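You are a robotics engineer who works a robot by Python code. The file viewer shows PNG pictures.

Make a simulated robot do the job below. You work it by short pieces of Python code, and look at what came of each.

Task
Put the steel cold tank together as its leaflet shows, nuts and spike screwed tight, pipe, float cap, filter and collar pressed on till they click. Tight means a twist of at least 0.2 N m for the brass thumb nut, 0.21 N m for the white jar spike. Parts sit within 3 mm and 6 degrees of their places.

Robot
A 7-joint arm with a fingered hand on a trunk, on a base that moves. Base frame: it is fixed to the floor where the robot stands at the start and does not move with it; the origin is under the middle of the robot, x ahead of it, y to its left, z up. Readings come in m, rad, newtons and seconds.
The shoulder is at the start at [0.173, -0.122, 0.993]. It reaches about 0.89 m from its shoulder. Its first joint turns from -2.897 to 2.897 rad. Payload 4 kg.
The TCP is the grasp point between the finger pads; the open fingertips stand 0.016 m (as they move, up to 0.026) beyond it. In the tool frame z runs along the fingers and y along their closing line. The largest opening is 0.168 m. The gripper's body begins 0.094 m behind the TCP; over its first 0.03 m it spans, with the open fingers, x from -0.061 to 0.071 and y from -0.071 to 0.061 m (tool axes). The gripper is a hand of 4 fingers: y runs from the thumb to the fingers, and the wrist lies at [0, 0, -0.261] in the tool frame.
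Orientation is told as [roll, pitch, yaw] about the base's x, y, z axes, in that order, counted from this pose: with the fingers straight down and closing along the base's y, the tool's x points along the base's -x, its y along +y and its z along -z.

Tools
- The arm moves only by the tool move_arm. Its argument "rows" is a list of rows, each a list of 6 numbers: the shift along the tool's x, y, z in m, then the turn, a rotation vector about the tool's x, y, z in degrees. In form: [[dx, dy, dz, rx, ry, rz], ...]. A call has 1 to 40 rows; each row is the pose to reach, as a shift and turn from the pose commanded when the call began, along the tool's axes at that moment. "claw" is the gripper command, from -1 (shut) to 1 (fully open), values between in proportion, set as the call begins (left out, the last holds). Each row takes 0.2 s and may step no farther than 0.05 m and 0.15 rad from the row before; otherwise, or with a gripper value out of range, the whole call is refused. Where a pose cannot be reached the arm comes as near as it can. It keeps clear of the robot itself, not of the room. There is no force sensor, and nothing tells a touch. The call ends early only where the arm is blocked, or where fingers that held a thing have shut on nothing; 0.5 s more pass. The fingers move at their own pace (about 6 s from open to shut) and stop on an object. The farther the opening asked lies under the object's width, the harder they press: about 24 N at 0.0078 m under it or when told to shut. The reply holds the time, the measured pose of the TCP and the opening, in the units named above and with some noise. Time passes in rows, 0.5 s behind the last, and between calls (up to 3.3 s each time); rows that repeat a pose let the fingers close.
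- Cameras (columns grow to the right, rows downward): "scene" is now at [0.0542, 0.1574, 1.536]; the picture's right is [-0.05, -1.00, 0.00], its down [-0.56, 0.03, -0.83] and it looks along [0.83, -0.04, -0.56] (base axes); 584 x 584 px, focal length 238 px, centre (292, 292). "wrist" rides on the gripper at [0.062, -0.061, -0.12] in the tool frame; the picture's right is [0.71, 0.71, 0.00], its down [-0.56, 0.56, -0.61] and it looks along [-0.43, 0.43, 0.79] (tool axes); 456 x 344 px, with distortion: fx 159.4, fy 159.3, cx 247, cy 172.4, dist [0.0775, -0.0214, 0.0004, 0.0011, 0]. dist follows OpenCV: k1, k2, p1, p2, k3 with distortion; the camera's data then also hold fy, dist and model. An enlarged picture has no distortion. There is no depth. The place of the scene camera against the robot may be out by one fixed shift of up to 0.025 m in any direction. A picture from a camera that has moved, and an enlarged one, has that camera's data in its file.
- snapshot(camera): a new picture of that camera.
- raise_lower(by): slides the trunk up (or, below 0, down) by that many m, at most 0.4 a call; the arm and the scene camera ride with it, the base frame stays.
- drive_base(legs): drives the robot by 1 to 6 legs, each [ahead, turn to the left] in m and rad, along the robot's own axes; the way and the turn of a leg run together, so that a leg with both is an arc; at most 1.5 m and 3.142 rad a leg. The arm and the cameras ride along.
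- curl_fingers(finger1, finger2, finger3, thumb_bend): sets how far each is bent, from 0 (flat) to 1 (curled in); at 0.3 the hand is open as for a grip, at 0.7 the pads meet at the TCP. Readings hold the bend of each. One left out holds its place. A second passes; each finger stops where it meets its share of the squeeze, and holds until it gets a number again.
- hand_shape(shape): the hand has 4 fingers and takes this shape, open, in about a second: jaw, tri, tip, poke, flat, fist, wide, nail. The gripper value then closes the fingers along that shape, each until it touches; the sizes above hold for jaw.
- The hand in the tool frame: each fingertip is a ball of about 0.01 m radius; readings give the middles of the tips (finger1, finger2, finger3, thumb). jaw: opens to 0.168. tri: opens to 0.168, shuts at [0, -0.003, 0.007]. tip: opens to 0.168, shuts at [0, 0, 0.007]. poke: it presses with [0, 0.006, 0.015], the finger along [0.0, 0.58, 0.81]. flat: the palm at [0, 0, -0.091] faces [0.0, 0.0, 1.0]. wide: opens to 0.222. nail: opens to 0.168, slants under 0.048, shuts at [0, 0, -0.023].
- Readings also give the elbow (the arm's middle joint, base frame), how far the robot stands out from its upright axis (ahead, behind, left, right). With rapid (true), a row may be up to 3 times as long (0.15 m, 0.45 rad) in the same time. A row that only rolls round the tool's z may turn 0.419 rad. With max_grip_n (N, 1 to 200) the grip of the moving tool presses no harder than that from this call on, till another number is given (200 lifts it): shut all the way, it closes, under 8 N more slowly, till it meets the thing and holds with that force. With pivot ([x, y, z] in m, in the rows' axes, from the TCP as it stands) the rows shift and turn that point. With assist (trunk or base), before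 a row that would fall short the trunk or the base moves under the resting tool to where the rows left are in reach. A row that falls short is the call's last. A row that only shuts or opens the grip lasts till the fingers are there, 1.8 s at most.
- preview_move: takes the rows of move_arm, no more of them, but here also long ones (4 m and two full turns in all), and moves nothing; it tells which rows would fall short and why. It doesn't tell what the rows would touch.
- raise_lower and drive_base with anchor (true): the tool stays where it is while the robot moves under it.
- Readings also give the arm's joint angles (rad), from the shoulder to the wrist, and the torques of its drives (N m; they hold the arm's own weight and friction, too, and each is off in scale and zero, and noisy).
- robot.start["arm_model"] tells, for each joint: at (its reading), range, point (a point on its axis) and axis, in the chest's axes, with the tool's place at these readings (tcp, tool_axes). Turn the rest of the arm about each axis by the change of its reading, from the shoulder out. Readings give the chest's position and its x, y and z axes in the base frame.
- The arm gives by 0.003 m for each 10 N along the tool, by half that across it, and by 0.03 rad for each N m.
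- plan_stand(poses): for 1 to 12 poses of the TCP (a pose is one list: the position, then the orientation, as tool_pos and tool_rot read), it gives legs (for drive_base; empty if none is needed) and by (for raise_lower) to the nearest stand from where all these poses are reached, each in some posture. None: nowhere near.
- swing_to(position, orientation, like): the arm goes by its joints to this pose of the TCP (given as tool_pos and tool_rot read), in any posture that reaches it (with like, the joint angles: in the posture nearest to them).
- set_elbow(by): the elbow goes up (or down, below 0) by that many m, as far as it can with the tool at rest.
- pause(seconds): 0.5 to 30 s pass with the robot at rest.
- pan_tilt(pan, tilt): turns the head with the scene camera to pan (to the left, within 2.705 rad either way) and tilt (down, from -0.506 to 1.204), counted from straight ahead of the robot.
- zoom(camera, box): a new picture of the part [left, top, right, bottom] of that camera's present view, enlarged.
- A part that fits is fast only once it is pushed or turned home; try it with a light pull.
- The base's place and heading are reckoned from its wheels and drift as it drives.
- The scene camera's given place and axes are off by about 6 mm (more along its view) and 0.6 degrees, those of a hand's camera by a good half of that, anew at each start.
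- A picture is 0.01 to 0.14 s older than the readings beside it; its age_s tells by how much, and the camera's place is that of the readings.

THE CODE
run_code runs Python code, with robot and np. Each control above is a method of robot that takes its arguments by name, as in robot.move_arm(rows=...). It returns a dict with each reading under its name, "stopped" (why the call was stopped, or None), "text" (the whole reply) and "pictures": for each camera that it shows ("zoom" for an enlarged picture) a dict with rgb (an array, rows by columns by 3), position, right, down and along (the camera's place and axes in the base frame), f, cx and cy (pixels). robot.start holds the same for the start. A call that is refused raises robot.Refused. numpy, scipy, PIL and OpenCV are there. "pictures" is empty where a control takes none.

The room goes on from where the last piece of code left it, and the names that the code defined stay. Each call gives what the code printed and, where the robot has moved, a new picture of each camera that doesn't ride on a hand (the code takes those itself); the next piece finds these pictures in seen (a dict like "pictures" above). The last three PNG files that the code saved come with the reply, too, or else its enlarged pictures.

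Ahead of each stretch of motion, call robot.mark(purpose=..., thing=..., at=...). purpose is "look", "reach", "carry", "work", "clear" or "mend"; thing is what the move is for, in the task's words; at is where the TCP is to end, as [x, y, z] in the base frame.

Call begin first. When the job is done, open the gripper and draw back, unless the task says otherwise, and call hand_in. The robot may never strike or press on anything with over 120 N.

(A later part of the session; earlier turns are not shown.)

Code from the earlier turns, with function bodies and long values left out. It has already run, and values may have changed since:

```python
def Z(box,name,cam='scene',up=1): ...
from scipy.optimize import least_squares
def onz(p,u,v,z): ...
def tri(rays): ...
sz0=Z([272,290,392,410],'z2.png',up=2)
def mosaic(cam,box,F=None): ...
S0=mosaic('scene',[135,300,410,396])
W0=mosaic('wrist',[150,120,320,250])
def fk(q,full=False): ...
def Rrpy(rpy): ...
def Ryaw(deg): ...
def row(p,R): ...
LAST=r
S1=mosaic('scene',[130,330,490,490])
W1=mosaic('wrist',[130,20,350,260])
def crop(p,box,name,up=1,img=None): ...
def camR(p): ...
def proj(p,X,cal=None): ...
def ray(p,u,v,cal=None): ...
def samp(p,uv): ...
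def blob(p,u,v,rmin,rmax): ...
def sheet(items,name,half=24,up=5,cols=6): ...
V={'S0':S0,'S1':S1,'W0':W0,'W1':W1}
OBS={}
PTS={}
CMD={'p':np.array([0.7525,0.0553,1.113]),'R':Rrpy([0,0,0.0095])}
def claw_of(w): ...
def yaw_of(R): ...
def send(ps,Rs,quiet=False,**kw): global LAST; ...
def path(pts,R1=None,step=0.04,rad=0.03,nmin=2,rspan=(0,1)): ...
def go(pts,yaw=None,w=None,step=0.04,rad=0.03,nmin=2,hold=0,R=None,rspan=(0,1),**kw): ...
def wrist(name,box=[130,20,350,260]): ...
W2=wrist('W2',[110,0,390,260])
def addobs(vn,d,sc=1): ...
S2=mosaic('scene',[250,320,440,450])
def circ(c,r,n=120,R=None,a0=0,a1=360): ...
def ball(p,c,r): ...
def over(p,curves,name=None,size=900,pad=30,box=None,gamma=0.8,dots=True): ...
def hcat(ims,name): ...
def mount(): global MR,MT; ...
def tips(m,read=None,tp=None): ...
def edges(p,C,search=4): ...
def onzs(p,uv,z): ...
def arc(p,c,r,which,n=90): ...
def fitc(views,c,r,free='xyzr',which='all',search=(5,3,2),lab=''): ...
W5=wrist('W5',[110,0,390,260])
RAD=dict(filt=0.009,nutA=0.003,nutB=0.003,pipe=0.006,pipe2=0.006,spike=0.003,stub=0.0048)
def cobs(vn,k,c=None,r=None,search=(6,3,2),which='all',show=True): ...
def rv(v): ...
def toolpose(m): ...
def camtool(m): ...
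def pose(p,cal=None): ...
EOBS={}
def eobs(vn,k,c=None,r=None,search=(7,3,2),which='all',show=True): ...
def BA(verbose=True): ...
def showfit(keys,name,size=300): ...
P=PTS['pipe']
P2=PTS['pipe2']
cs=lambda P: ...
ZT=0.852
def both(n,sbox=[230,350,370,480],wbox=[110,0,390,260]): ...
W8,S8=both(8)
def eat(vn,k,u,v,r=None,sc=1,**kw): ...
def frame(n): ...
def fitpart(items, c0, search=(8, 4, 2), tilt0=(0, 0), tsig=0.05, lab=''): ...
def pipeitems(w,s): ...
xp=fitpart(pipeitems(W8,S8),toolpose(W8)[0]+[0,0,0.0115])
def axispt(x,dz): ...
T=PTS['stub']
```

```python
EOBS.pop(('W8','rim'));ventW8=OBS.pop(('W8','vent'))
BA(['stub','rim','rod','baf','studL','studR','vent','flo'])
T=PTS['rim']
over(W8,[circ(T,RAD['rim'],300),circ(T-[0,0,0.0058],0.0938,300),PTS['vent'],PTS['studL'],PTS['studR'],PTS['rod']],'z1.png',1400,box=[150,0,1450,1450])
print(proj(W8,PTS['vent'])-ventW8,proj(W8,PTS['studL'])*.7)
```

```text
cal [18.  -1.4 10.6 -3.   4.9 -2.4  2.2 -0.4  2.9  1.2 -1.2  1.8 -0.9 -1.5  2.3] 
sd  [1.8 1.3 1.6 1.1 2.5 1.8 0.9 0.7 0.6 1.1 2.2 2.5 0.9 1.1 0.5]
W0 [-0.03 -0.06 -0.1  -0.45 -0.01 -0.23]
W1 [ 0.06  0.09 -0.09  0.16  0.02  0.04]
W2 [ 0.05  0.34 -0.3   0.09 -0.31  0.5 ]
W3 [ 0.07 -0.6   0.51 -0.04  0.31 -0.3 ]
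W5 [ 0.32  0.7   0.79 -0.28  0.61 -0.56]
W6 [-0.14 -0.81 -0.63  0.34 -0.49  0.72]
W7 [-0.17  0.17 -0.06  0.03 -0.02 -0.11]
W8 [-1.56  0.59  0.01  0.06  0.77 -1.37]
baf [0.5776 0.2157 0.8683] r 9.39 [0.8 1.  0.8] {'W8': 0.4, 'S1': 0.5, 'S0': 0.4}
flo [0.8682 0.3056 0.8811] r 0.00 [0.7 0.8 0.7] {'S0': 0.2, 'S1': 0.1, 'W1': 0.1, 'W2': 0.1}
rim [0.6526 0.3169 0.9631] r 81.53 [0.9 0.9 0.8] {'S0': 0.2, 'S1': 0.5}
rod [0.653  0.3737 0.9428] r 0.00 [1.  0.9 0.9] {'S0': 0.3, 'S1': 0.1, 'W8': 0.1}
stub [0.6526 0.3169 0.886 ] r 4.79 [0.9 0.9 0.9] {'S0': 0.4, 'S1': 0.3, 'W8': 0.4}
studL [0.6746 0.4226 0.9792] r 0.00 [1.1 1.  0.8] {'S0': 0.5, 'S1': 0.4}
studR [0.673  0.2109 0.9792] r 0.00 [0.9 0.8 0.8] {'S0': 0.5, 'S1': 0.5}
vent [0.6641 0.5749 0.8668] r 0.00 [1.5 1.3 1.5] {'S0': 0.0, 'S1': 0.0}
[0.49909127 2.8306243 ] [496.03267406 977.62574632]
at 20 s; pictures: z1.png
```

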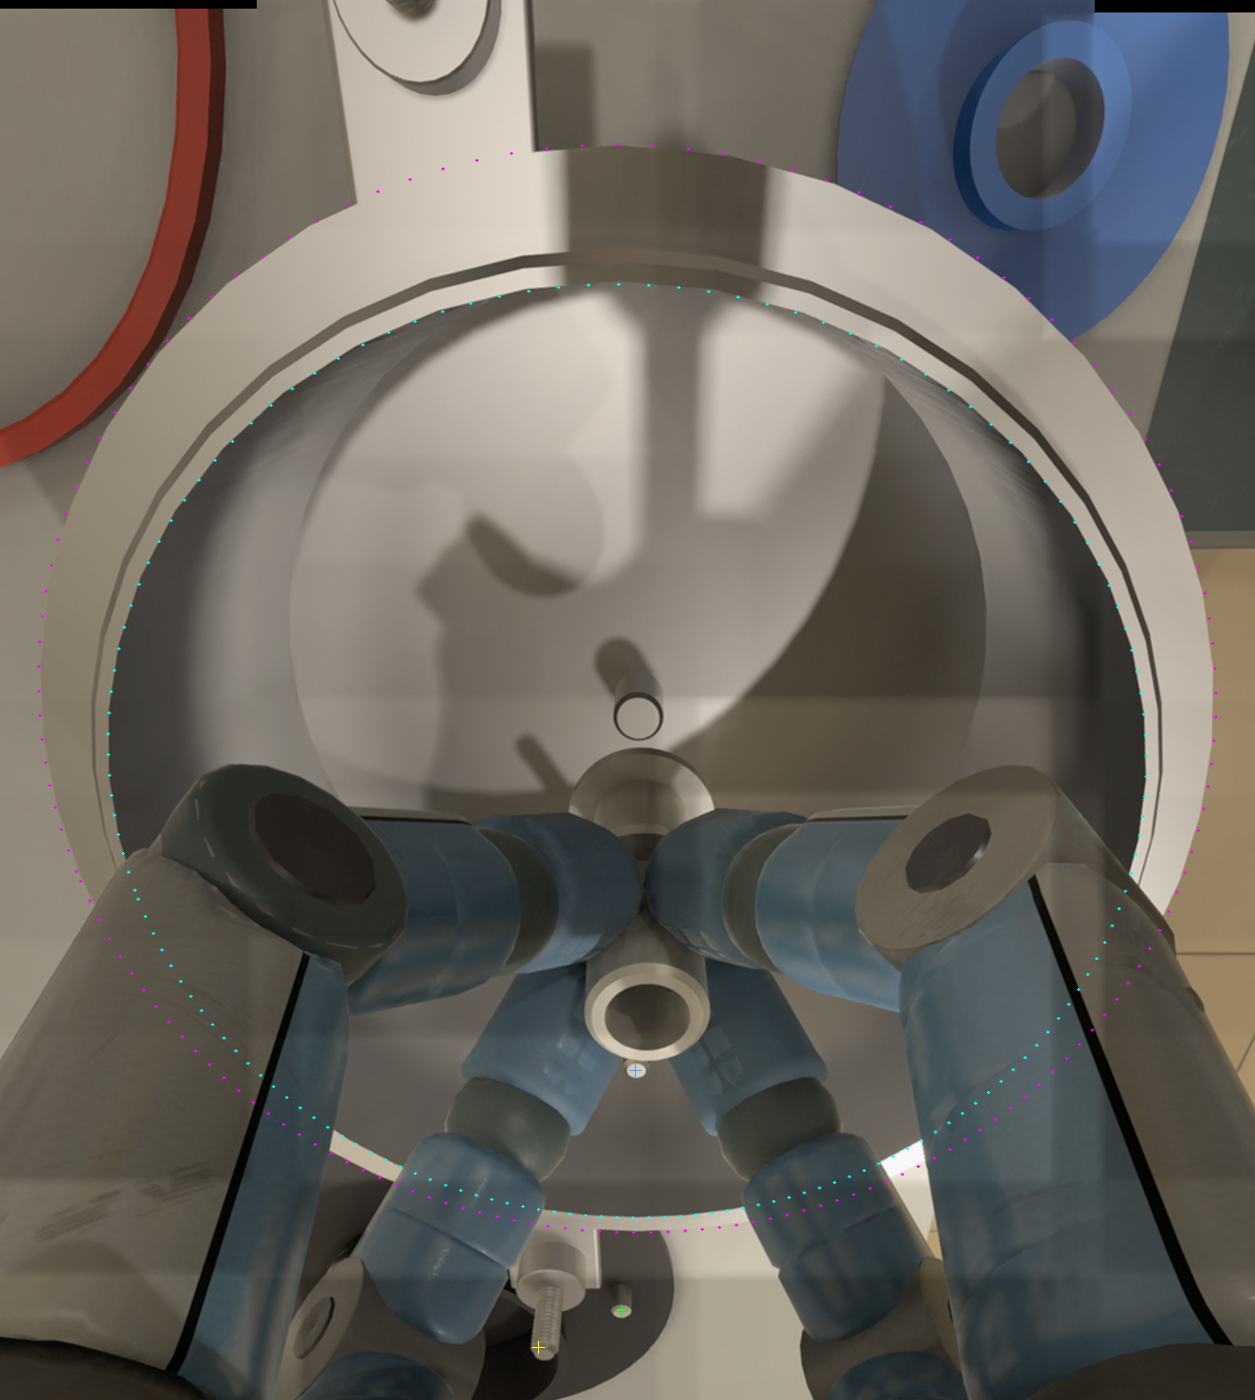

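```python
a=blob(W8,574/.7,736/.7,28,50)
c0,e=tri([ray(W8,*a),ray(S8,*proj(S8,xp[:3]))]);print(c0,e)
xp=fitpart(pipeitems(W8,S8),c0,search=(6,4,2,2))
print('foot',axispt(xp,-0.0615),'stub',PTS['stub'],'tool',toolpose(W8)[0],'axis at tips',axispt(xp,-0.018))
T=PTS['stub'];fitc([W8],[T[0],T[1],0.871],0.0817,'z',which=(180,360),search=(6,4,2),lab='floor')
```

```text
[0.6494147  0.31832865 0.99267548] [np.float64(0.0001643963332763558), np.float64(0.00016439633327617595)]
 pos [649.63 318.72 992.65] tilt deg [-0.35  0.03] [(60, 0.04), (29, 0.2), (60, 0.09), (37, 0.02)]
foot [0.65000484 0.31868182 0.93115574] stub [0.65260803 0.31685619 0.88604658] tool [0.65014352 0.3172948  0.98200504] axis at tips [0.64973969 0.31870609 0.97465493]
floor [652.61 316.86 871.64  81.7 ] mad 0.08 [67]
at 20 s; pictures: fit.png
```

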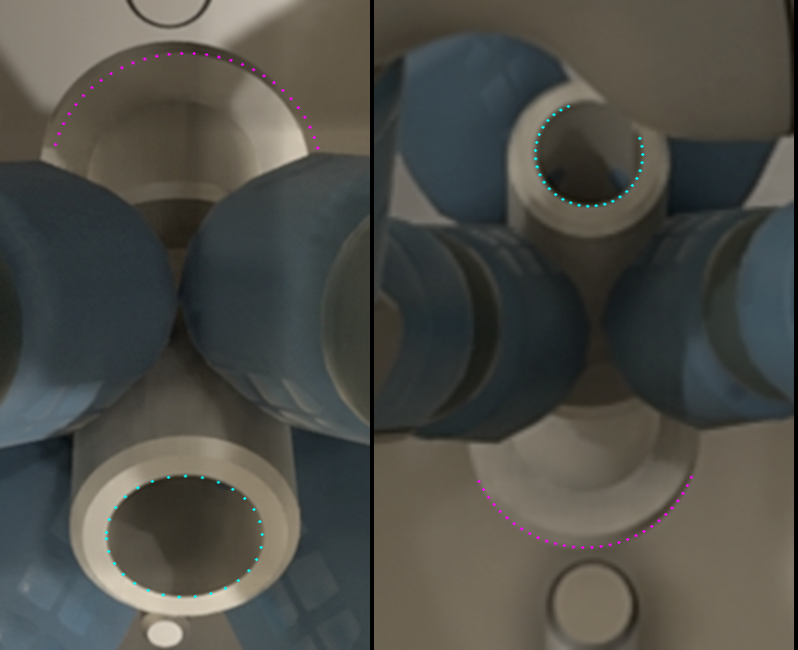

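```python
def pipeitems(w,s): return [(w,0,0.00605,'all'),(w,-0.0615,0.014,(195,345)),(s,0,0.00605,(20,290)),(s,-0.0615,0.014,(115,245))]
xp=fitpart(pipeitems(W8,S8),xp[:3],tilt0=(-0.025,0),search=(4,2,2))
print('foot',axispt(xp,-0.0615),'stub',PTS['stub'],'tool',toolpose(W8)[0],'axis at tips',axispt(xp,-0.018))
```

```text
pos [649.65 318.7  992.68] tilt deg [-1.54  0.19] [(60, 0.08), (52, 0.06), (60, 0.09), (45, 0.07)]
foot [0.65129421 0.31849405 0.93119948] stub [0.65260803 0.31685619 0.88604658] tool [0.65014352 0.3172948  0.98200504] axis at tips [0.65012829 0.31864029 0.97468361]
at 20 s; pictures: fit.png
```

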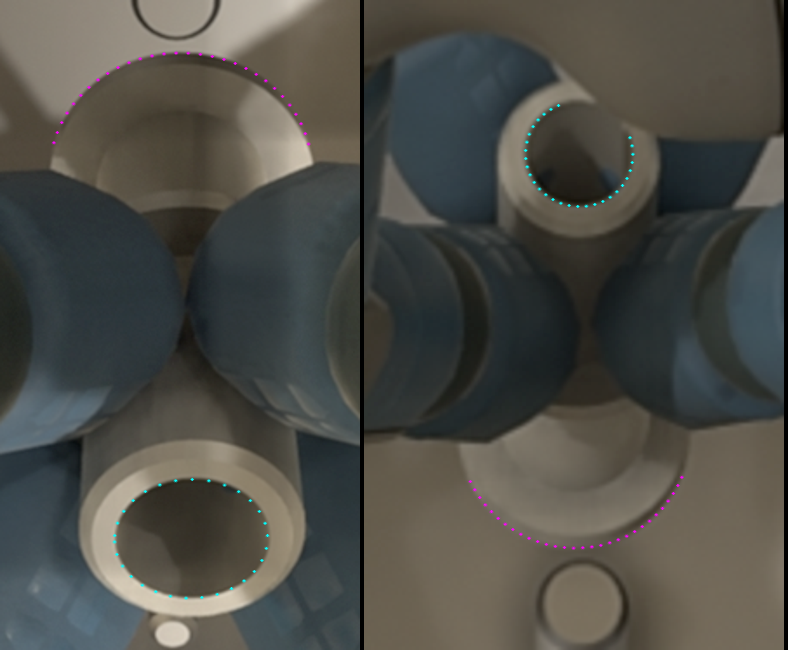

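```python
def aim(x,dz,target,level=True):
    Rc=frame(np.r_[x[3:],1]).T if level else np.eye(3)
    return np.asarray(target)+Rc@(CMD['p']-axispt(x,dz)),Rc@CMD['R']
def held(x,m0):
    # predicted part pose now, from its pose x at view m0
    p0,R_0=m0['cmd'];Rc=CMD['R']@R_0.T;n=Rc@frame(np.r_[x[3:],1])[:,2]
    return np.r_[CMD['p']+Rc@(x[:3]-p0),n[:2]/n[2]]
T=PTS['stub'].copy()
p,R=aim(xp,-0.0615,T+[0,0,0.003])
r=go(p,R=R,step=0.012,hold=1)
W9,S9=both(9);W9['sig']=3;W9['d']=W8['d'].copy()
def locate(vn,feats,search=(10,5,3,2)):
    # refine a wrist view's pose from known static circles: (centre, r, which)
    m=V[vn];m.setdefault('d',np.zeros(6))
    for sr in search:
        E=[edges(m,arc(m,c,r_,w,60),sr) for c,r_,w in feats]
        def f(d,split=False):
            m['d']=d.copy();res=[(np.linalg.norm(onzs(m,e,c[2])[:,:2]-c[:2],axis=1)-r_)*1000 for (c,r_,w),e in zip(feats,E)]
            return res if split else np.concatenate(res+[d[:3]/0.002*0.3,d[3:]/0.001*0.3])
        d=least_squares(f,m['d'].copy(),loss='soft_l1',f_scale=0.15,x_scale=0.001).x
    print(vn,'d',(d*1000).round(2),[(len(r),round(float(np.median(np.abs(r))),2)) if len(r) else 0 for r in f(d,True)])
crop(W9,[0,0,W9['rgb'].shape[1],W9['rgb'].shape[0]],'z1.png',0.7);crop(S9,[0,0,S9['rgb'].shape[1],S9['rgb'].shape[0]],'z2.png',1.3)
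```

```text
t 22.2 cmd [0.6544 0.3149 0.9398] pos [0.6531, 0.3151, 0.9412] rot [0.022, 0.016, 0.786] gap 0.0127 q [0.457, -1.255, -0.138, 2.325, -0.037, 0.969, -1.52]
at 22 s; pictures: scene, z1.png, z2.png
```

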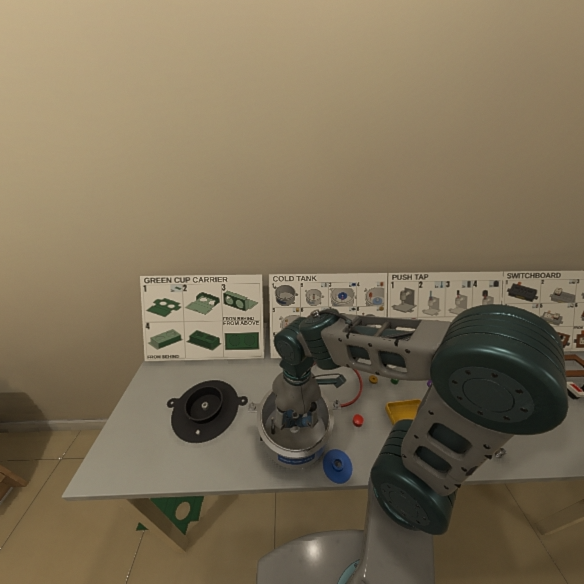

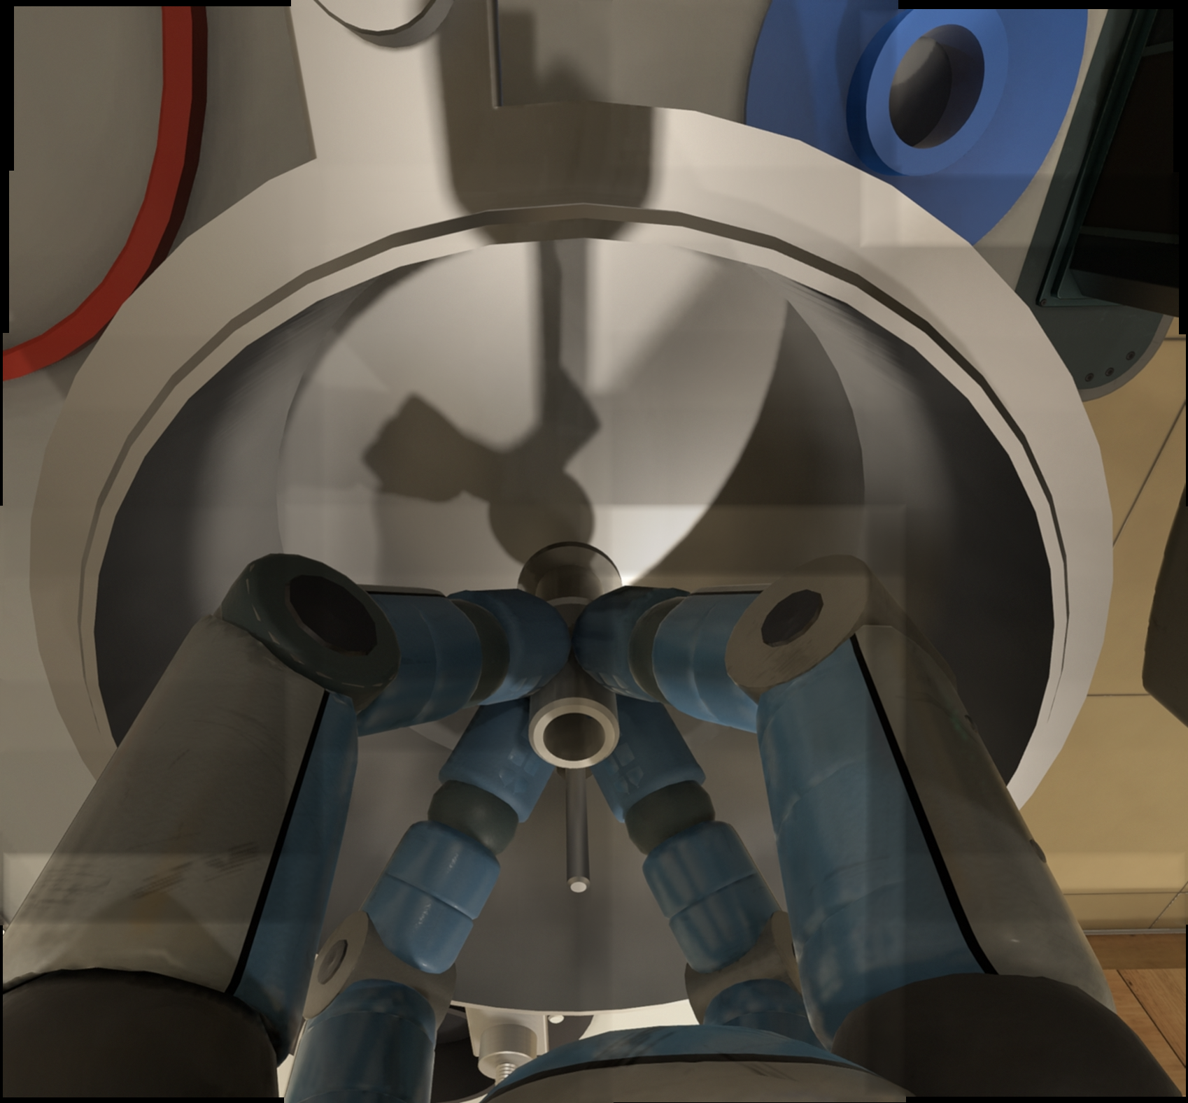

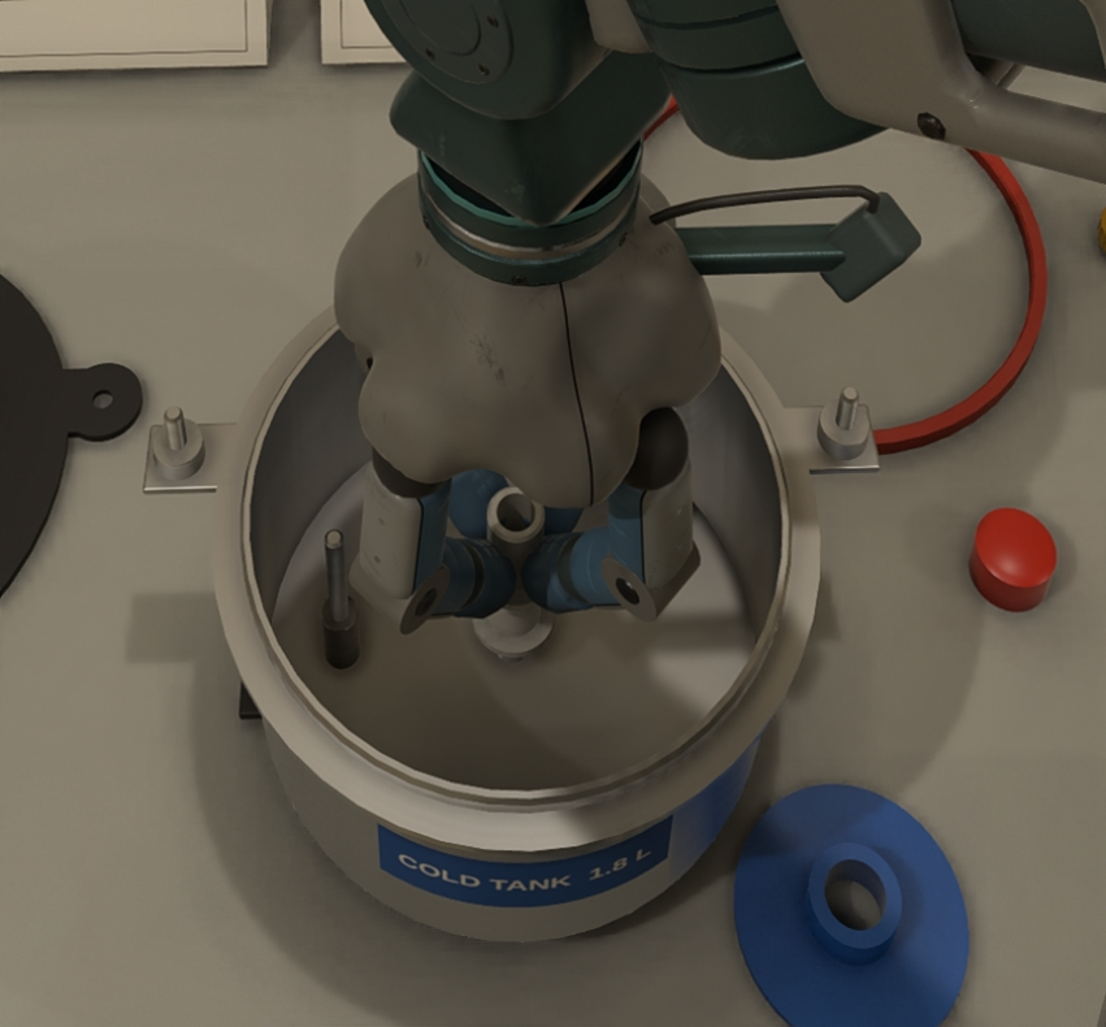

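```python
eat('W9','baf',937,86,sc=.7)
eat('W9','rod',578.5,886.5,r=0.0018,sc=.7,search=(3,2,2))
eobs('W8','rod',search=(2,2,2))
BA(['stub','rim','rod','baf','studL','studR','vent','flo'])
for v in('W8','W9'): eobs(v,'rim',which=(180,360),search=(3,3,3))
x9=fitpart(pipeitems(W9,S9),held(xp,W8)[:3]+W9['d'][:3]-W8['d'][:3],search=(3,2,2))
print('foot',axispt(x9,-0.0615),'stub',PTS['stub'],'tool',toolpose(W9)[0])
```

```text
W9 baf [576.58 216.26 868.29   9.33] mad 0.00 [90] d [-1.06  0.53]
W9 rod [651.9  372.02 942.84   2.01] mad 0.00 [90] d [-1.14 -1.67]
W8 rod [653.04 373.71 942.84   2.04] mad 0.00 [90] d [-0.    0.03]
cal [17.9 -1.  10.7 -2.7  5.  -2.7  2.2 -0.3  2.9  1.3 -1.2  1.6 -0.9 -1.5  2.3] 
sd  [1.5 1.2 1.4 1.1 2.  1.5 0.9 0.7 0.5 1.1 2.  2.1 0.7 0.9 0.5]
W0 [-0.03 -0.08 -0.1  -0.46 -0.03 -0.28]
W1 [ 0.06  0.11 -0.12  0.16  0.02  0.05]
W2 [ 0.05  0.35 -0.33  0.07 -0.29  0.52]
W3 [ 0.07 -0.61  0.5  -0.04  0.3  -0.29]
W5 [ 0.32  0.7   0.77 -0.28  0.6  -0.55]
W6 [-0.13 -0.82 -0.64  0.34 -0.49  0.72]
W7 [-0.17  0.16 -0.07  0.03 -0.02 -0.1 ]
W8 [-1.44  0.57 -0.35 -0.4   1.15 -1.72]
W9 [-0.15  0.21  1.23  0.47 -0.32  0.41]
baf [0.5777 0.2157 0.868 ] r 9.40 [0.8 0.9 0.8] {'W8': 0.3, 'S1': 0.5, 'S0': 0.4, 'W9': 0.3}
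flo [0.8682 0.3056 0.881 ] r 0.00 [0.7 0.8 0.6] {'S0': 0.1, 'S1': 0.1, 'W1': 0.1, 'W2': 0.1}
rim [0.6526 0.3168 0.9628] r 81.53 [0.8 0.8 0.7] {'S0': 0.2, 'S1': 0.5}
rod [0.6532 0.3737 0.9424] r 2.04 [0.8 0.9 0.8] {'S0': 0.2, 'S1': 0.1, 'W9': 0.3, 'W8': 0.0}
stub [0.6527 0.3168 0.8857] r 4.79 [0.8 0.8 0.8] {'S0': 0.5, 'S1': 0.3, 'W8': 0.4}
studL [0.6746 0.4226 0.979 ] r 0.00 [1.  0.9 0.8] {'S0': 0.6, 'S1': 0.4}
studR [0.6731 0.2109 0.979 ] r 0.00 [0.8 0.8 0.8] {'S0': 0.4, 'S1': 0.5}
vent [0.6642 0.5748 0.8665] r 0.00 [1.3 1.2 1.4] {'S0': 0.0, 'S1': 0.0}
W8 rim [652.72 316.51 962.82  81.33] mad 0.04 [86] d [ 0.11 -0.32]
W9 rim [652.76 316.41 962.82  81.25] mad 0.04 [87] d [ 0.15 -0.42]
 pos [653.99 316.5  951.69] tilt deg [-0.03 -0.  ] [(60, 0.07), (60, 0.04), (60, 0.1), (34, 0.0)]
foot [0.6540191  0.31649663 0.89019291] stub [0.65269871 0.31678409 0.88569562] tool [0.65422073 0.3151036  0.94103901]
at 22 s; pictures: fit.png
```

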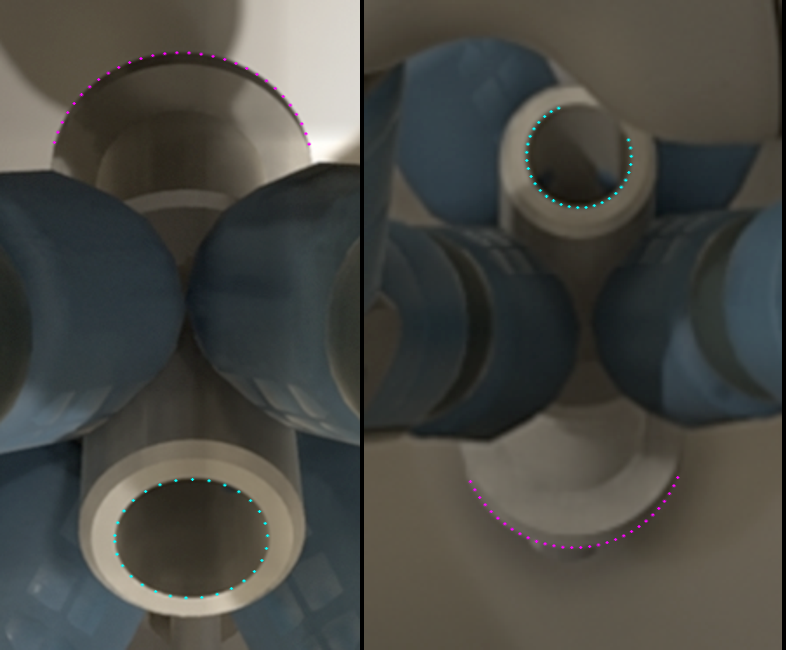

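```python
for v in('W8','W9'): EOBS.pop((v,'rim'))
def wrench(r,ref):
    q=np.array(r['joint angles']);p,R,pts,axs=fk(q,True)
    J=np.c_[np.cross(axs,p-pts),axs]
    dt=np.array(r['joint torques'])-np.array(ref['joint torques'])
    w=1/np.array([.3,.3,.3,.3,.08,.08,.04])
    A=np.vstack([-J*w[:,None],np.diag([1/30,1/30,1/100,1/.3,1/.3,1/1.])]);b=np.r_[dt*w,np.zeros(6)]
    F=np.linalg.lstsq(A,b,rcond=None)[0]
    print('  force on hand',F[:3].round(1),'moment',F[3:].round(2),'pos-cmd',((r['tool_pos']-CMD['p'])*1000).round(1),'tq',r['joint torques']);return F
ref=LAST
robot.mark(purpose='work',thing='pipe',at=[0.653,0.315,0.917])
b=CMD['p']+[-0.0013,0.0003,0]
r=send([b-[0,0,z] for z in(0.0015,0.003,0.005,0.008,0.011)],[CMD['R']]*5);wrench(r,ref)
W10,S10=both(10);W10['sig']=3;W10['d']=W9['d'].copy()
def tankfeats(): return [(PTS['baf'],RAD['baf'],'all'),(PTS['rod'],RAD['rod'],'all'),(PTS['rim'],RAD['rim'],(180,360))]
locate('W10',tankfeats())
x10=fitpart(pipeitems(W10,S10),held(x9,W9)[:3]+W10['d'][:3]-W9['d'][:3],search=(3,2,2))
print('foot',axispt(x10,-0.0615),'stub',PTS['stub'])
```

```text
t 23.7 cmd [0.6531 0.3152 0.9288] pos [0.652, 0.3165, 0.9289] rot [0.022, 0.017, 0.786] gap 0.0127 q [0.456, -1.255, -0.115, 2.349, -0.035, 0.923, -1.52]
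  force on hand [-0.2  0.3  0. ] moment [-0.13 -0.   -0.02] pos-cmd [-1.1  1.3  0.1] tq [0.17, 0.11, -6.06, -6.07, -0.01, -0.04, -0.01]
W10 d [ 0.33  0.01  0.75 -0.69 -0.36  0.1 ] [(60, 0.01), (60, 0.02), (39, 0.06)]
 pos [653.23 316.62 940.19] tilt deg [0.1  0.04] [(60, 0.08), (60, 0.04), (60, 0.1), (23, 0.1)]
foot [0.65311723 0.31657924 0.87869425] stub [0.65269871 0.31678409 0.88569562]
at 24 s; pictures: scene, fit.png
```

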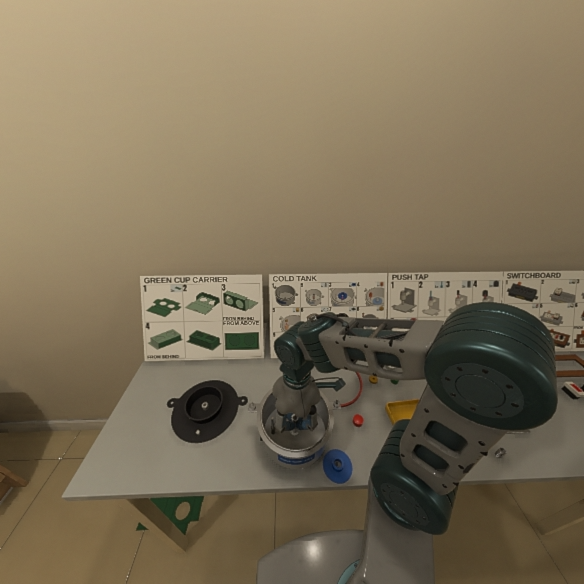

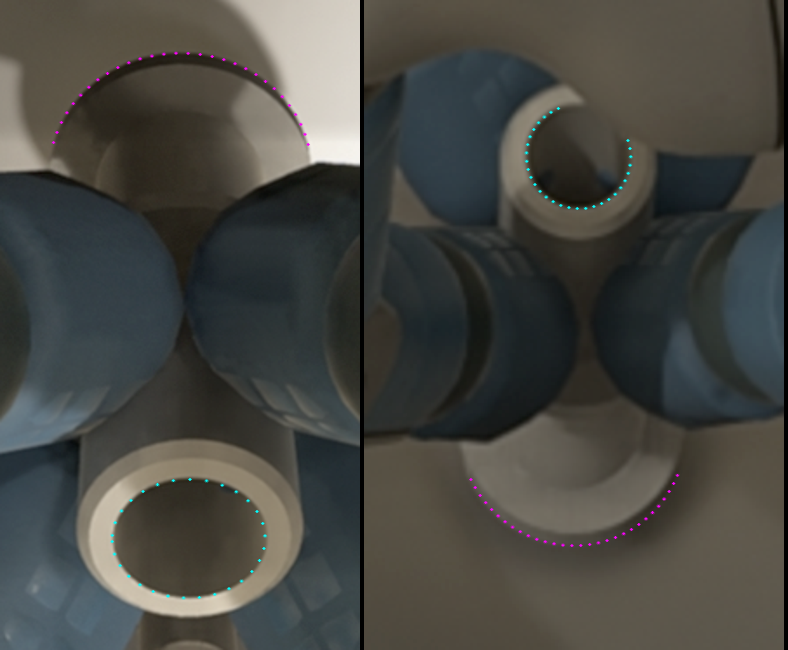

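```python
ref=LAST
b=CMD['p']+[-0.0003,0.0001,0]
r=send([b-[0,0,z] for z in(0.003,0.006,0.009,0.011,0.013,0.015)],[CMD['R']]*6);wrench(r,ref)
W11,S11=both(11);W11['sig']=10;W11['d']=np.r_[W10['d'][:2],(r['tool_pos'][2]+camtool(W11)[0][2])/2-CMD['p'][2],0,0,0]
print(r['text'])
locate('W11',tankfeats())
x11=fitpart(pipeitems(W11,S11),[0.6527,0.3168,0.933],search=(8,5,3,2,2))
print('foot',axispt(x11,-0.0615),'stub',PTS['stub'])
```

```text
t 25.2 cmd [0.6528 0.3153 0.9138] pos [0.6524, 0.316, 0.9212] rot [0.019, 0.01, 0.789] gap 0.0128 q [0.456, -1.253, -0.096, 2.365, -0.035, 0.885, -1.524]
  force on hand [-2.3  0.7 21.7] moment [-0.18  0.1   0.01] pos-cmd [-0.4  0.7  7.4] tq [0.52, 0.88, -1.27, -1.28, 0.59, -0.6, -0.01]
time: 25.2
tool_pos: [0.6524, 0.316, 0.9212]
tool_rot: [0.019, 0.01, 0.789]
finger_gap: 0.0128
shape: jaw
bend: [0.68, 0.67, 0.68, 0.67]
fingertips: [[0.0143, 0.0004, 0.0058], [-0.0003, 0.0159, 0.0059], [-0.0153, -0.0002, 0.0062], [0.0, -0.0145, 0.0064]]
joint angles: [0.456, -1.253, -0.096, 2.365, -0.035, 0.885, -1.524]
joint torques: [0.52, 0.88, -1.27, -1.28, 0.59, -0.6, -0.01]
elbow: [0.494, 0.1415, 1.3387]
joints allow a turn about the tool's z of: [4.538, -1.396]
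trunk travel left (down, up): [-0.557, 0.033]
robot x, y, heading: [0.2725, 0.2018, 0.011]
stands out: [0.439, 0.262, 0.267, 0.267]
chest position: [0.2745, 0.2016, 1.0724]
chest axes: [[0.9999, 0.0102, 0.0013], [-0.0102, 0.9999, 0.0003], [-0.0013, -0.0003, 1.0]]
head pan, tilt: [-0.049, 0.59]
W11 d [ 0.34  0.04  8.06  1.61 -6.04  0.33] [(52, 0.02), (60, 0.0), (48, 0.05)]
 pos [652.89 316.71 933.9 ] tilt deg [0.03 0.19] [(60, 0.11), (60, 0.04), (60, 0.1), (11, 0.42)]
foot [0.65285099 0.31651117 0.87240057] stub [0.65269871 0.31678409 0.88569562]
at 25 s; pictures: scene, fit.png
```

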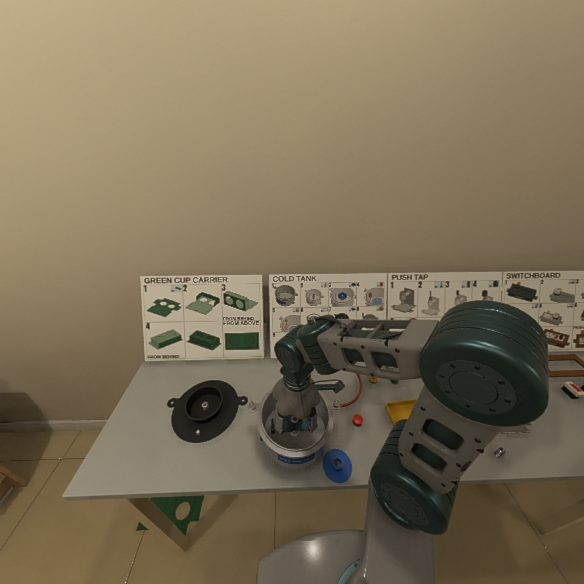

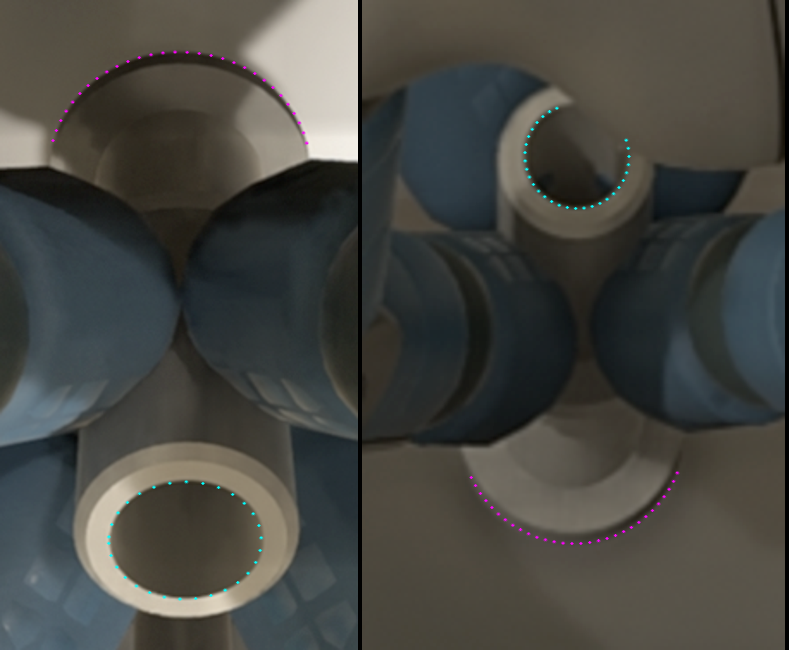

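```python
T=PTS['stub']
fitc([W8,W9],[T[0],T[1],0.872],RAD['rim'],'z',which=(180,360),search=(6,4,2),lab='floor')
fitc([S1],[T[0],T[1],0.872],0.0057,'zr',which='near',search=(3,2,2),lab='stub base')
robot.mark(purpose='work',thing='pipe (light pull)',at=[0.653,0.315,0.925])
b=CMD['p'].copy()
r=send([b+[0,0,z] for z in(0.005,0.009,0.0115)],[CMD['R']]*3);wrench(r,ref)
W12,S12=both(12);W12['sig']=10;W12['d']=np.r_[W10['d'][:2],(r['tool_pos'][2]+camtool(W12)[0][2])/2-CMD['p'][2],0,0,0]
locate('W12',tankfeats())
x12=fitpart(pipeitems(W12,S12),[0.6527,0.3168,0.9345],search=(8,5,3,2,2))
print('foot',axispt(x12,-0.0615),'stub',PTS['stub'])
```

```text
floor [652.7  316.78 871.95  81.53] mad 0.06 [70, 57]
stub base [652.7  316.78 872.     5.87] mad 0.10 [90]
t 26.0 cmd [0.6528 0.3153 0.9253] pos [0.6518, 0.3159, 0.9227] rot [0.023, 0.015, 0.788] gap 0.0135 q [0.456, -1.251, -0.103, 2.361, -0.037, 0.899, -1.524]
  force on hand [-2.5  2.5 -3.8] moment [ 0.02 -0.16 -0.01] pos-cmd [-1.   0.6 -2.6] tq [1.23, 1.15, -6.76, -6.96, 0.73, 0.15, -0.02]
W12 d [ 0.46 -0.15 -2.22 -0.81 -0.33  0.95] [(58, 0.01), (60, 0.0), (39, 0.05)]
 pos [652.83 316.7  933.77] tilt deg [0.03 0.09] [(60, 0.08), (60, 0.04), (60, 0.1), (11, 0.63)]
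foot [0.65280057 0.31660394 0.8722699 ] stub [0.65269871 0.31678409 0.88569562]
at 26 s; pictures: scene, fit.png
```

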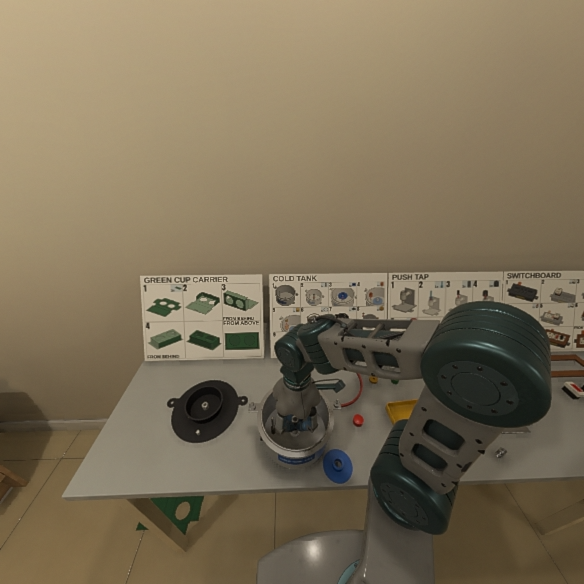

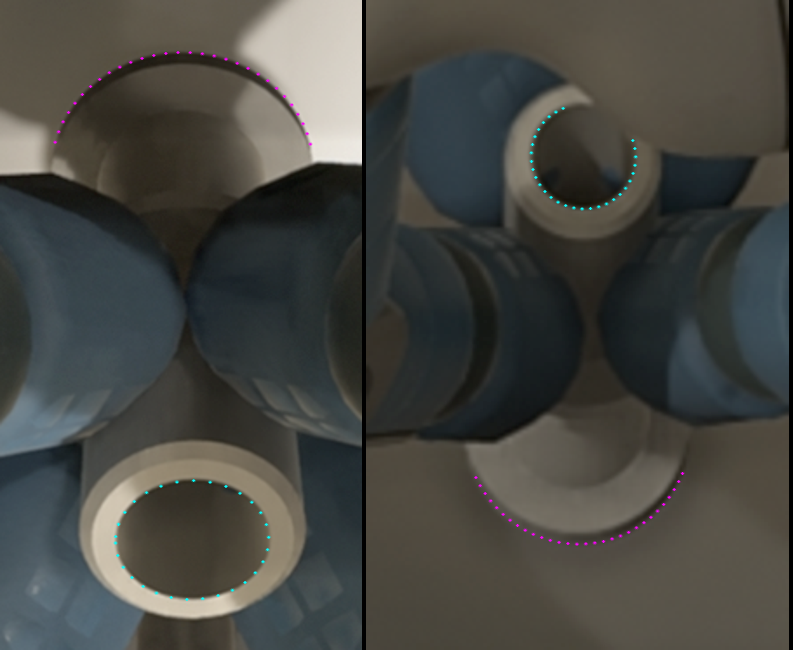

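```python
def toolray(view,m,u,v,M):
    o,d=ray(view,u,v);p,R=toolpose(m);M=np.array(M,float)
    return M@R.T@(o-p),M@R.T@d
I3=np.eye(3);F1p=np.diag([1,-1,1]);TH=[[0,-1,0],[-1,0,0],[0,0,1]];F2=[[0,1,0],[-1,0,0],[0,0,1]];F3=np.diag([-1,1,1])
print('knuckle .675',tri([toolray(W8,W8,792/.7,617/.7,I3),toolray(W8,W8,333/.7,614/.7,TH),toolray(W8,W8,335/.7,960/.7,F3),toolray(S8,W8,625/1.3,535/1.3,F1p),toolray(S8,W8,415/1.3,545/1.3,F2)]))
print('knuckle .56',tri([toolray(W2,W2,940/.7,538/.7,I3),toolray(W2,W2,175/.7,535/.7,TH),toolray(W2,W2,280/.7,1012/.7,F3)]))
p,R=toolpose(W2)
over(S2,[p+R@[0.05,0,-0.03]],'z1.png',700,box=[620,0,980,260])
Sx=mosaic('scene',[230,300,370,440])
crop(sz0,[380,0,584,280],'z2.png',3)
c=PTS['baf']
hub=fitc([W8,W9,S1],c,0.014,'r',search=(5,3,2),lab='hub');disc=fitc([S0,S1],c-[0,0,0.0135],0.0355,'zr',which='far',search=(5,3,2),lab='disc')
cs=[circ(c,hub[3]),circ(disc[:3],disc[3]),circ([c[0],c[1],ZT],disc[3]),circ(disc[:3],hub[3])]
hcat([over(v,cs,None,600,pad=10) for v in(S0,S1)],'z3.png')
```

```text
knuckle .675 (array([ 0.05054969, -0.01068381, -0.04210897]), [np.float64(0.0004100242882479841), np.float64(0.0002767597975375334), np.float64(0.00024976380035220716), np.float64(0.0013410300239890486), np.float64(0.001740377356387762)])
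knuckle .56 (array([ 0.06781063, -0.01039033, -0.04603775]), [np.float64(0.0004771530853111544), np.float64(0.00048480476787349637), np.float64(0.0006774406728884027)])
hub [577.71 215.67 868.03  13.97] mad 0.03 [90, 73, 90]
disc [577.71 215.67 855.05  35.83] mad 0.00 [90, 90]
at 26 s; pictures: z1.png, z2.png, z3.png
```

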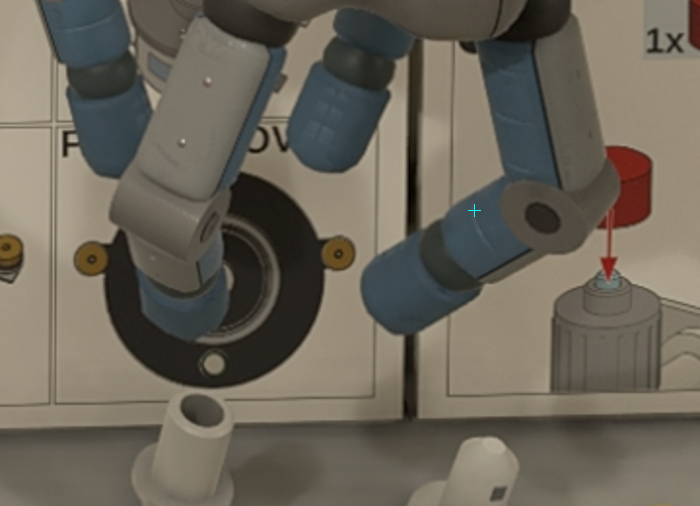

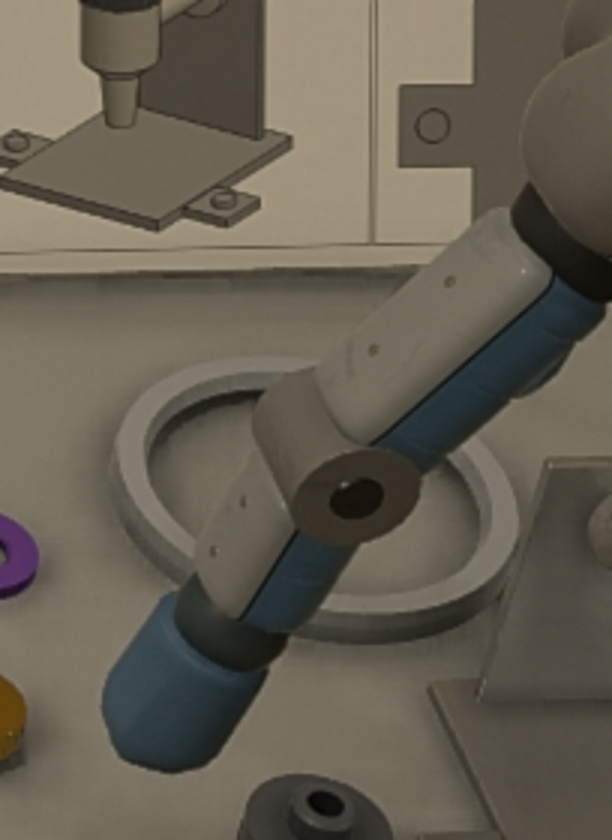

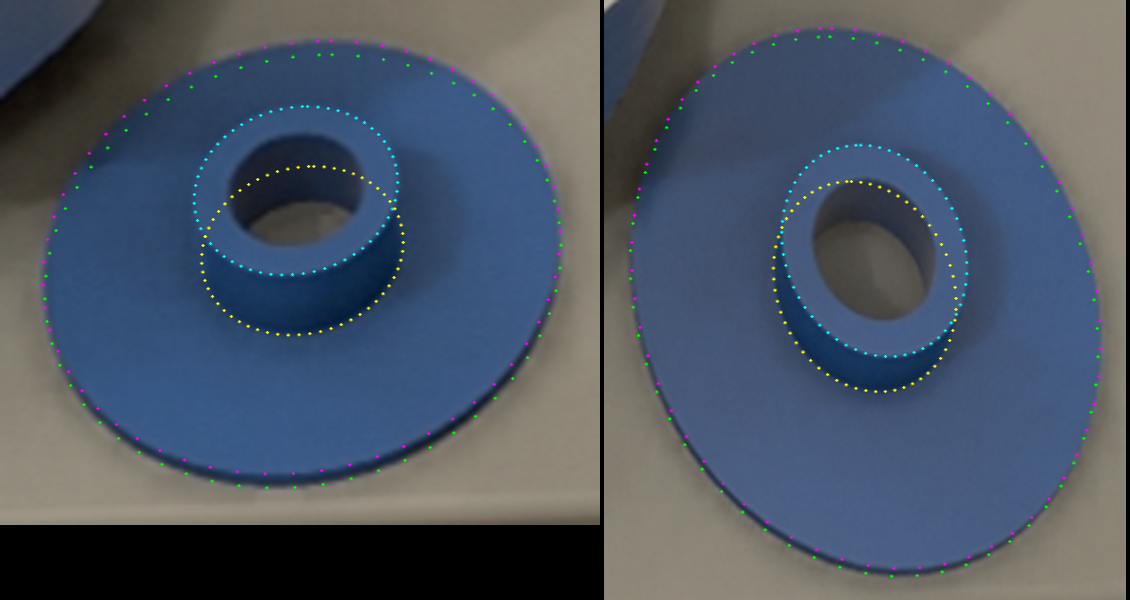

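```python
def knuckle(rt,zt=0.007):
    B=np.array([0.045,-0.105]);Tp=np.array([rt,zt]);L1,L2=0.0628,0.060;d=np.linalg.norm(Tp-B);u=(Tp-B)/d
    a=(L1*L1-L2*L2+d*d)/(2*d);h=np.sqrt(max(L1*L1-a*a,0));return B+u*a+np.array([u[1],-u[0]])*h
print(knuckle(0.015),knuckle(0.039),knuckle(0.094))
def handpts(rts):
    P=[]
    for ang,rt in zip((0,90,180,270),rts):
        rt,zt=(rt,0.007) if np.isscalar(rt) else rt
        e=np.array([np.cos(np.radians(ang)),np.sin(np.radians(ang)),0]);l=np.cross([0,0,1],e);f=lambda v:e*v[0]+np.array([0,0,v[1]])
        B=f([0.045,-0.105]);K=f(knuckle(rt,zt));Tp=f([rt,zt]);Tp=Tp+(K-Tp)*0.03
        P+=[np.r_[B,0.015],np.r_[f([0.041,-0.128]),0.021]]
        P+=[np.r_[B+(K-B)*t,0.013] for t in np.linspace(0,.9,14)]+[np.r_[K+(Tp-K)*t,0.0115-0.002*t] for t in np.linspace(0,1,16)]
        P+=[np.r_[K+s*0.0105*l+f([0.011*np.cos(a),0.011*np.sin(a)]),0] for s in(-1,0,1) for a in np.linspace(0,6.28,16)]
    P+=[np.r_[0,0,-0.135,0.044],np.r_[0.066,-0.066,-0.128,0.018]]
    return np.array(P)
def boxd(r,z,r0,r1,z0,z1):
    a=np.maximum(r0-r,r-r1);b=np.maximum(z0-z,z-z1);return np.hypot(np.maximum(a,0),np.maximum(b,0))+np.minimum(np.maximum(a,b),0)
TC=PTS['stub'][:2].copy()
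RINGS={'wall':(TC,0.0812,0.0842,ZT,0.963),'flange':(TC,0.0812,0.094,0.953,0.9572),'lugL':(PTS['studL'][:2],0,0.016,0.953,0.965),'lugR':(PTS['studR'][:2],0,0.016,0.953,0.965),'studL':(PTS['studL'][:2],0,0.003,0.96,0.98),'studR':(PTS['studR'][:2],0,0.003,0.96,0.98),'rod':(PTS['rod'][:2],0,0.003,0.87,0.9425)}
def clear(p,R,rts,skip=(),show=3):
    if np.isscalar(rts): rts=[rts]*4
    H=handpts(rts);X=p+H[:,:3]@R.T;out={}
    for k,(c,r0,r1,z0,z1) in RINGS.items():
        if k not in skip: out[k]=(boxd(np.linalg.norm(X[:,:2]-c,axis=1),X[:,2],r0 or -1,r1,z0,z1)-H[:,3]).min()
    out['leaflet']=((0.909-X[:,0])*0.86+(X[:,2]-ZT)*0.51-H[:,3]).min()
    return {k:round(float(v)*1000,1) for k,v in sorted(out.items(),key=lambda t:t[1])[:show]}
def lean(yaw,deg,toward):
    a=np.radians(toward);return rv(np.array([-np.sin(a),np.cos(a),0])*np.radians(deg))@Ryaw(yaw)
GC=np.r_[(Ryaw(45).T@[0,0.0013,0])[:2],0.007]
def tcp_for(c,R): return np.asarray(c)-R@GC
B=PTS['baf'];out=np.r_[(B[:2]-TC)/np.linalg.norm(B[:2]-TC),0];ao=np.degrees(np.arctan2(out[1],out[0]));print(ao)
for th in(0,5,7,8,9,10):
    R=lean(ao+135,th,ao);print(th,[clear(tcp_for(np.r_[B[:2],0.866+dz]+out*o,R),R,0.028,show=1) for dz,o in((0,0.001),(0.008,0.003),(0.016,0.007),(0.03,0.015),(0.045,0.025),(0.08,0.03))])
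for th in(0,8):
    R=lean(40,th,265);print('place',th,clear(tcp_for(np.r_[TC,0.919],R),R,0.027))
print('now',clear(CMD['p']-[0,0,.002],CMD['R'],0.028))
```

```text
[ 0.0491448  -0.04233693] [ 0.06687363 -0.04613248] [ 0.07538151 -0.05003816]
-126.55966901336609
0 [{'flange': -8.1}, {'flange': -7.0}, {'flange': -4.1}, {'flange': 1.9}, {'flange': 10.2}, {'flange': 28.2}]
5 [{'flange': -1.5}, {'flange': -1.2}, {'flange': 1.1}, {'flange': 5.2}, {'flange': 14.9}, {'flange': 30.8}]
7 [{'flange': 1.1}, {'flange': 1.2}, {'flange': 3.2}, {'flange': 6.8}, {'flange': 16.7}, {'flange': 31.8}]
8 [{'flange': 2.2}, {'flange': 2.2}, {'flange': 4.0}, {'flange': 7.7}, {'flange': 17.6}, {'flange': 32.2}]
9 [{'flange': 3.4}, {'flange': 3.3}, {'flange': 4.9}, {'flange': 8.7}, {'flange': 18.6}, {'flange': 32.7}]
10 [{'flange': 4.7}, {'flange': 4.4}, {'flange': 5.9}, {'flange': 9.4}, {'flange': 19.6}, {'flange': 33.0}]
place 0 {'wall': 10.6, 'flange': 13.1, 'rod': 24.5}
place 8 {'wall': 4.0, 'flange': 5.5, 'lugR': 24.8}
now {'wall': 8.2, 'flange': 9.6, 'rod': 27.9}
at 26 s; pictures: none, as the robot has not moved
```

```python
def pclear(pts,R1,rts,skip=(),**kw):
    ps,Rs=path(pts,R1,step=0.012,**kw);c=[(list(clear(p,R,rts,skip,1).items())[0],i) for i,(p,R) in enumerate(zip(ps,Rs))]
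    m=min(c,key=lambda t:t[0][1]);print('min clearance',m,'of',len(c));return m[0][1]
def grip(w=None,n=1,dz=0,**kw):
    p=CMD['p']+[0,0,dz];return send([p]*n,[CMD['R']]*n,claw=-1 if w is None else claw_of(w),**kw)
robot.mark(purpose='clear',thing='pipe',at=[0.653,0.315,1.0])
r=grip(0.037,n=2,dz=-0.001)
print(r['fingertips'])
RB=lean(ao+135,8,ao)
hov=tcp_for(np.r_[B[:2],0.866+0.035]+out*0.02,RB)
pts=[[0.6528,0.3153,1.03],np.r_[(hov+out*0.02)[:2],1.03],hov]
if r['finger_gap']>0.028 and pclear(pts,RB,0.028,rad=0.045,rspan=(0.12,0.7))>4:
    robot.mark(purpose='reach',thing='blue baffle disc',at=[0.577,0.215,0.873])
    r=go(pts,R=RB,rad=0.045,rspan=(0.12,0.7),step=0.035,hold=1)
    W13,S13=both(13,sbox=[250,370,390,500])
    crop(W13,[0,0,1698,1577],'z1.png',0.7);crop(S13,[0,0,S13['rgb'].shape[1],S13['rgb'].shape[0]],'z2.png',1.3)
```

```text
t 27.4 cmd [0.6528 0.3153 0.9243] pos [0.652, 0.316, 0.9236] rot [0.019, 0.015, 0.788] gap 0.036 q [0.456, -1.253, -0.105, 2.36, -0.033, 0.902, -1.524]
[[0.0282, -0.0006, 0.0071], [-0.0003, 0.028, 0.007], [-0.028, -0.0001, 0.0066], [0.0004, -0.0269, 0.0072]]
min clearance (('wall', 8.9), 0) of 33
t 30.3 cmd [0.5645 0.1978 0.9078] pos [0.5653, 0.1963, 0.9073] rot [0.099, -0.099, 0.142] gap 0.036 q [1.323, -1.95, -0.23, 2.557, -0.052, 0.679, -1.045]
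at 30 s; pictures: scene, z1.png, z2.png
```

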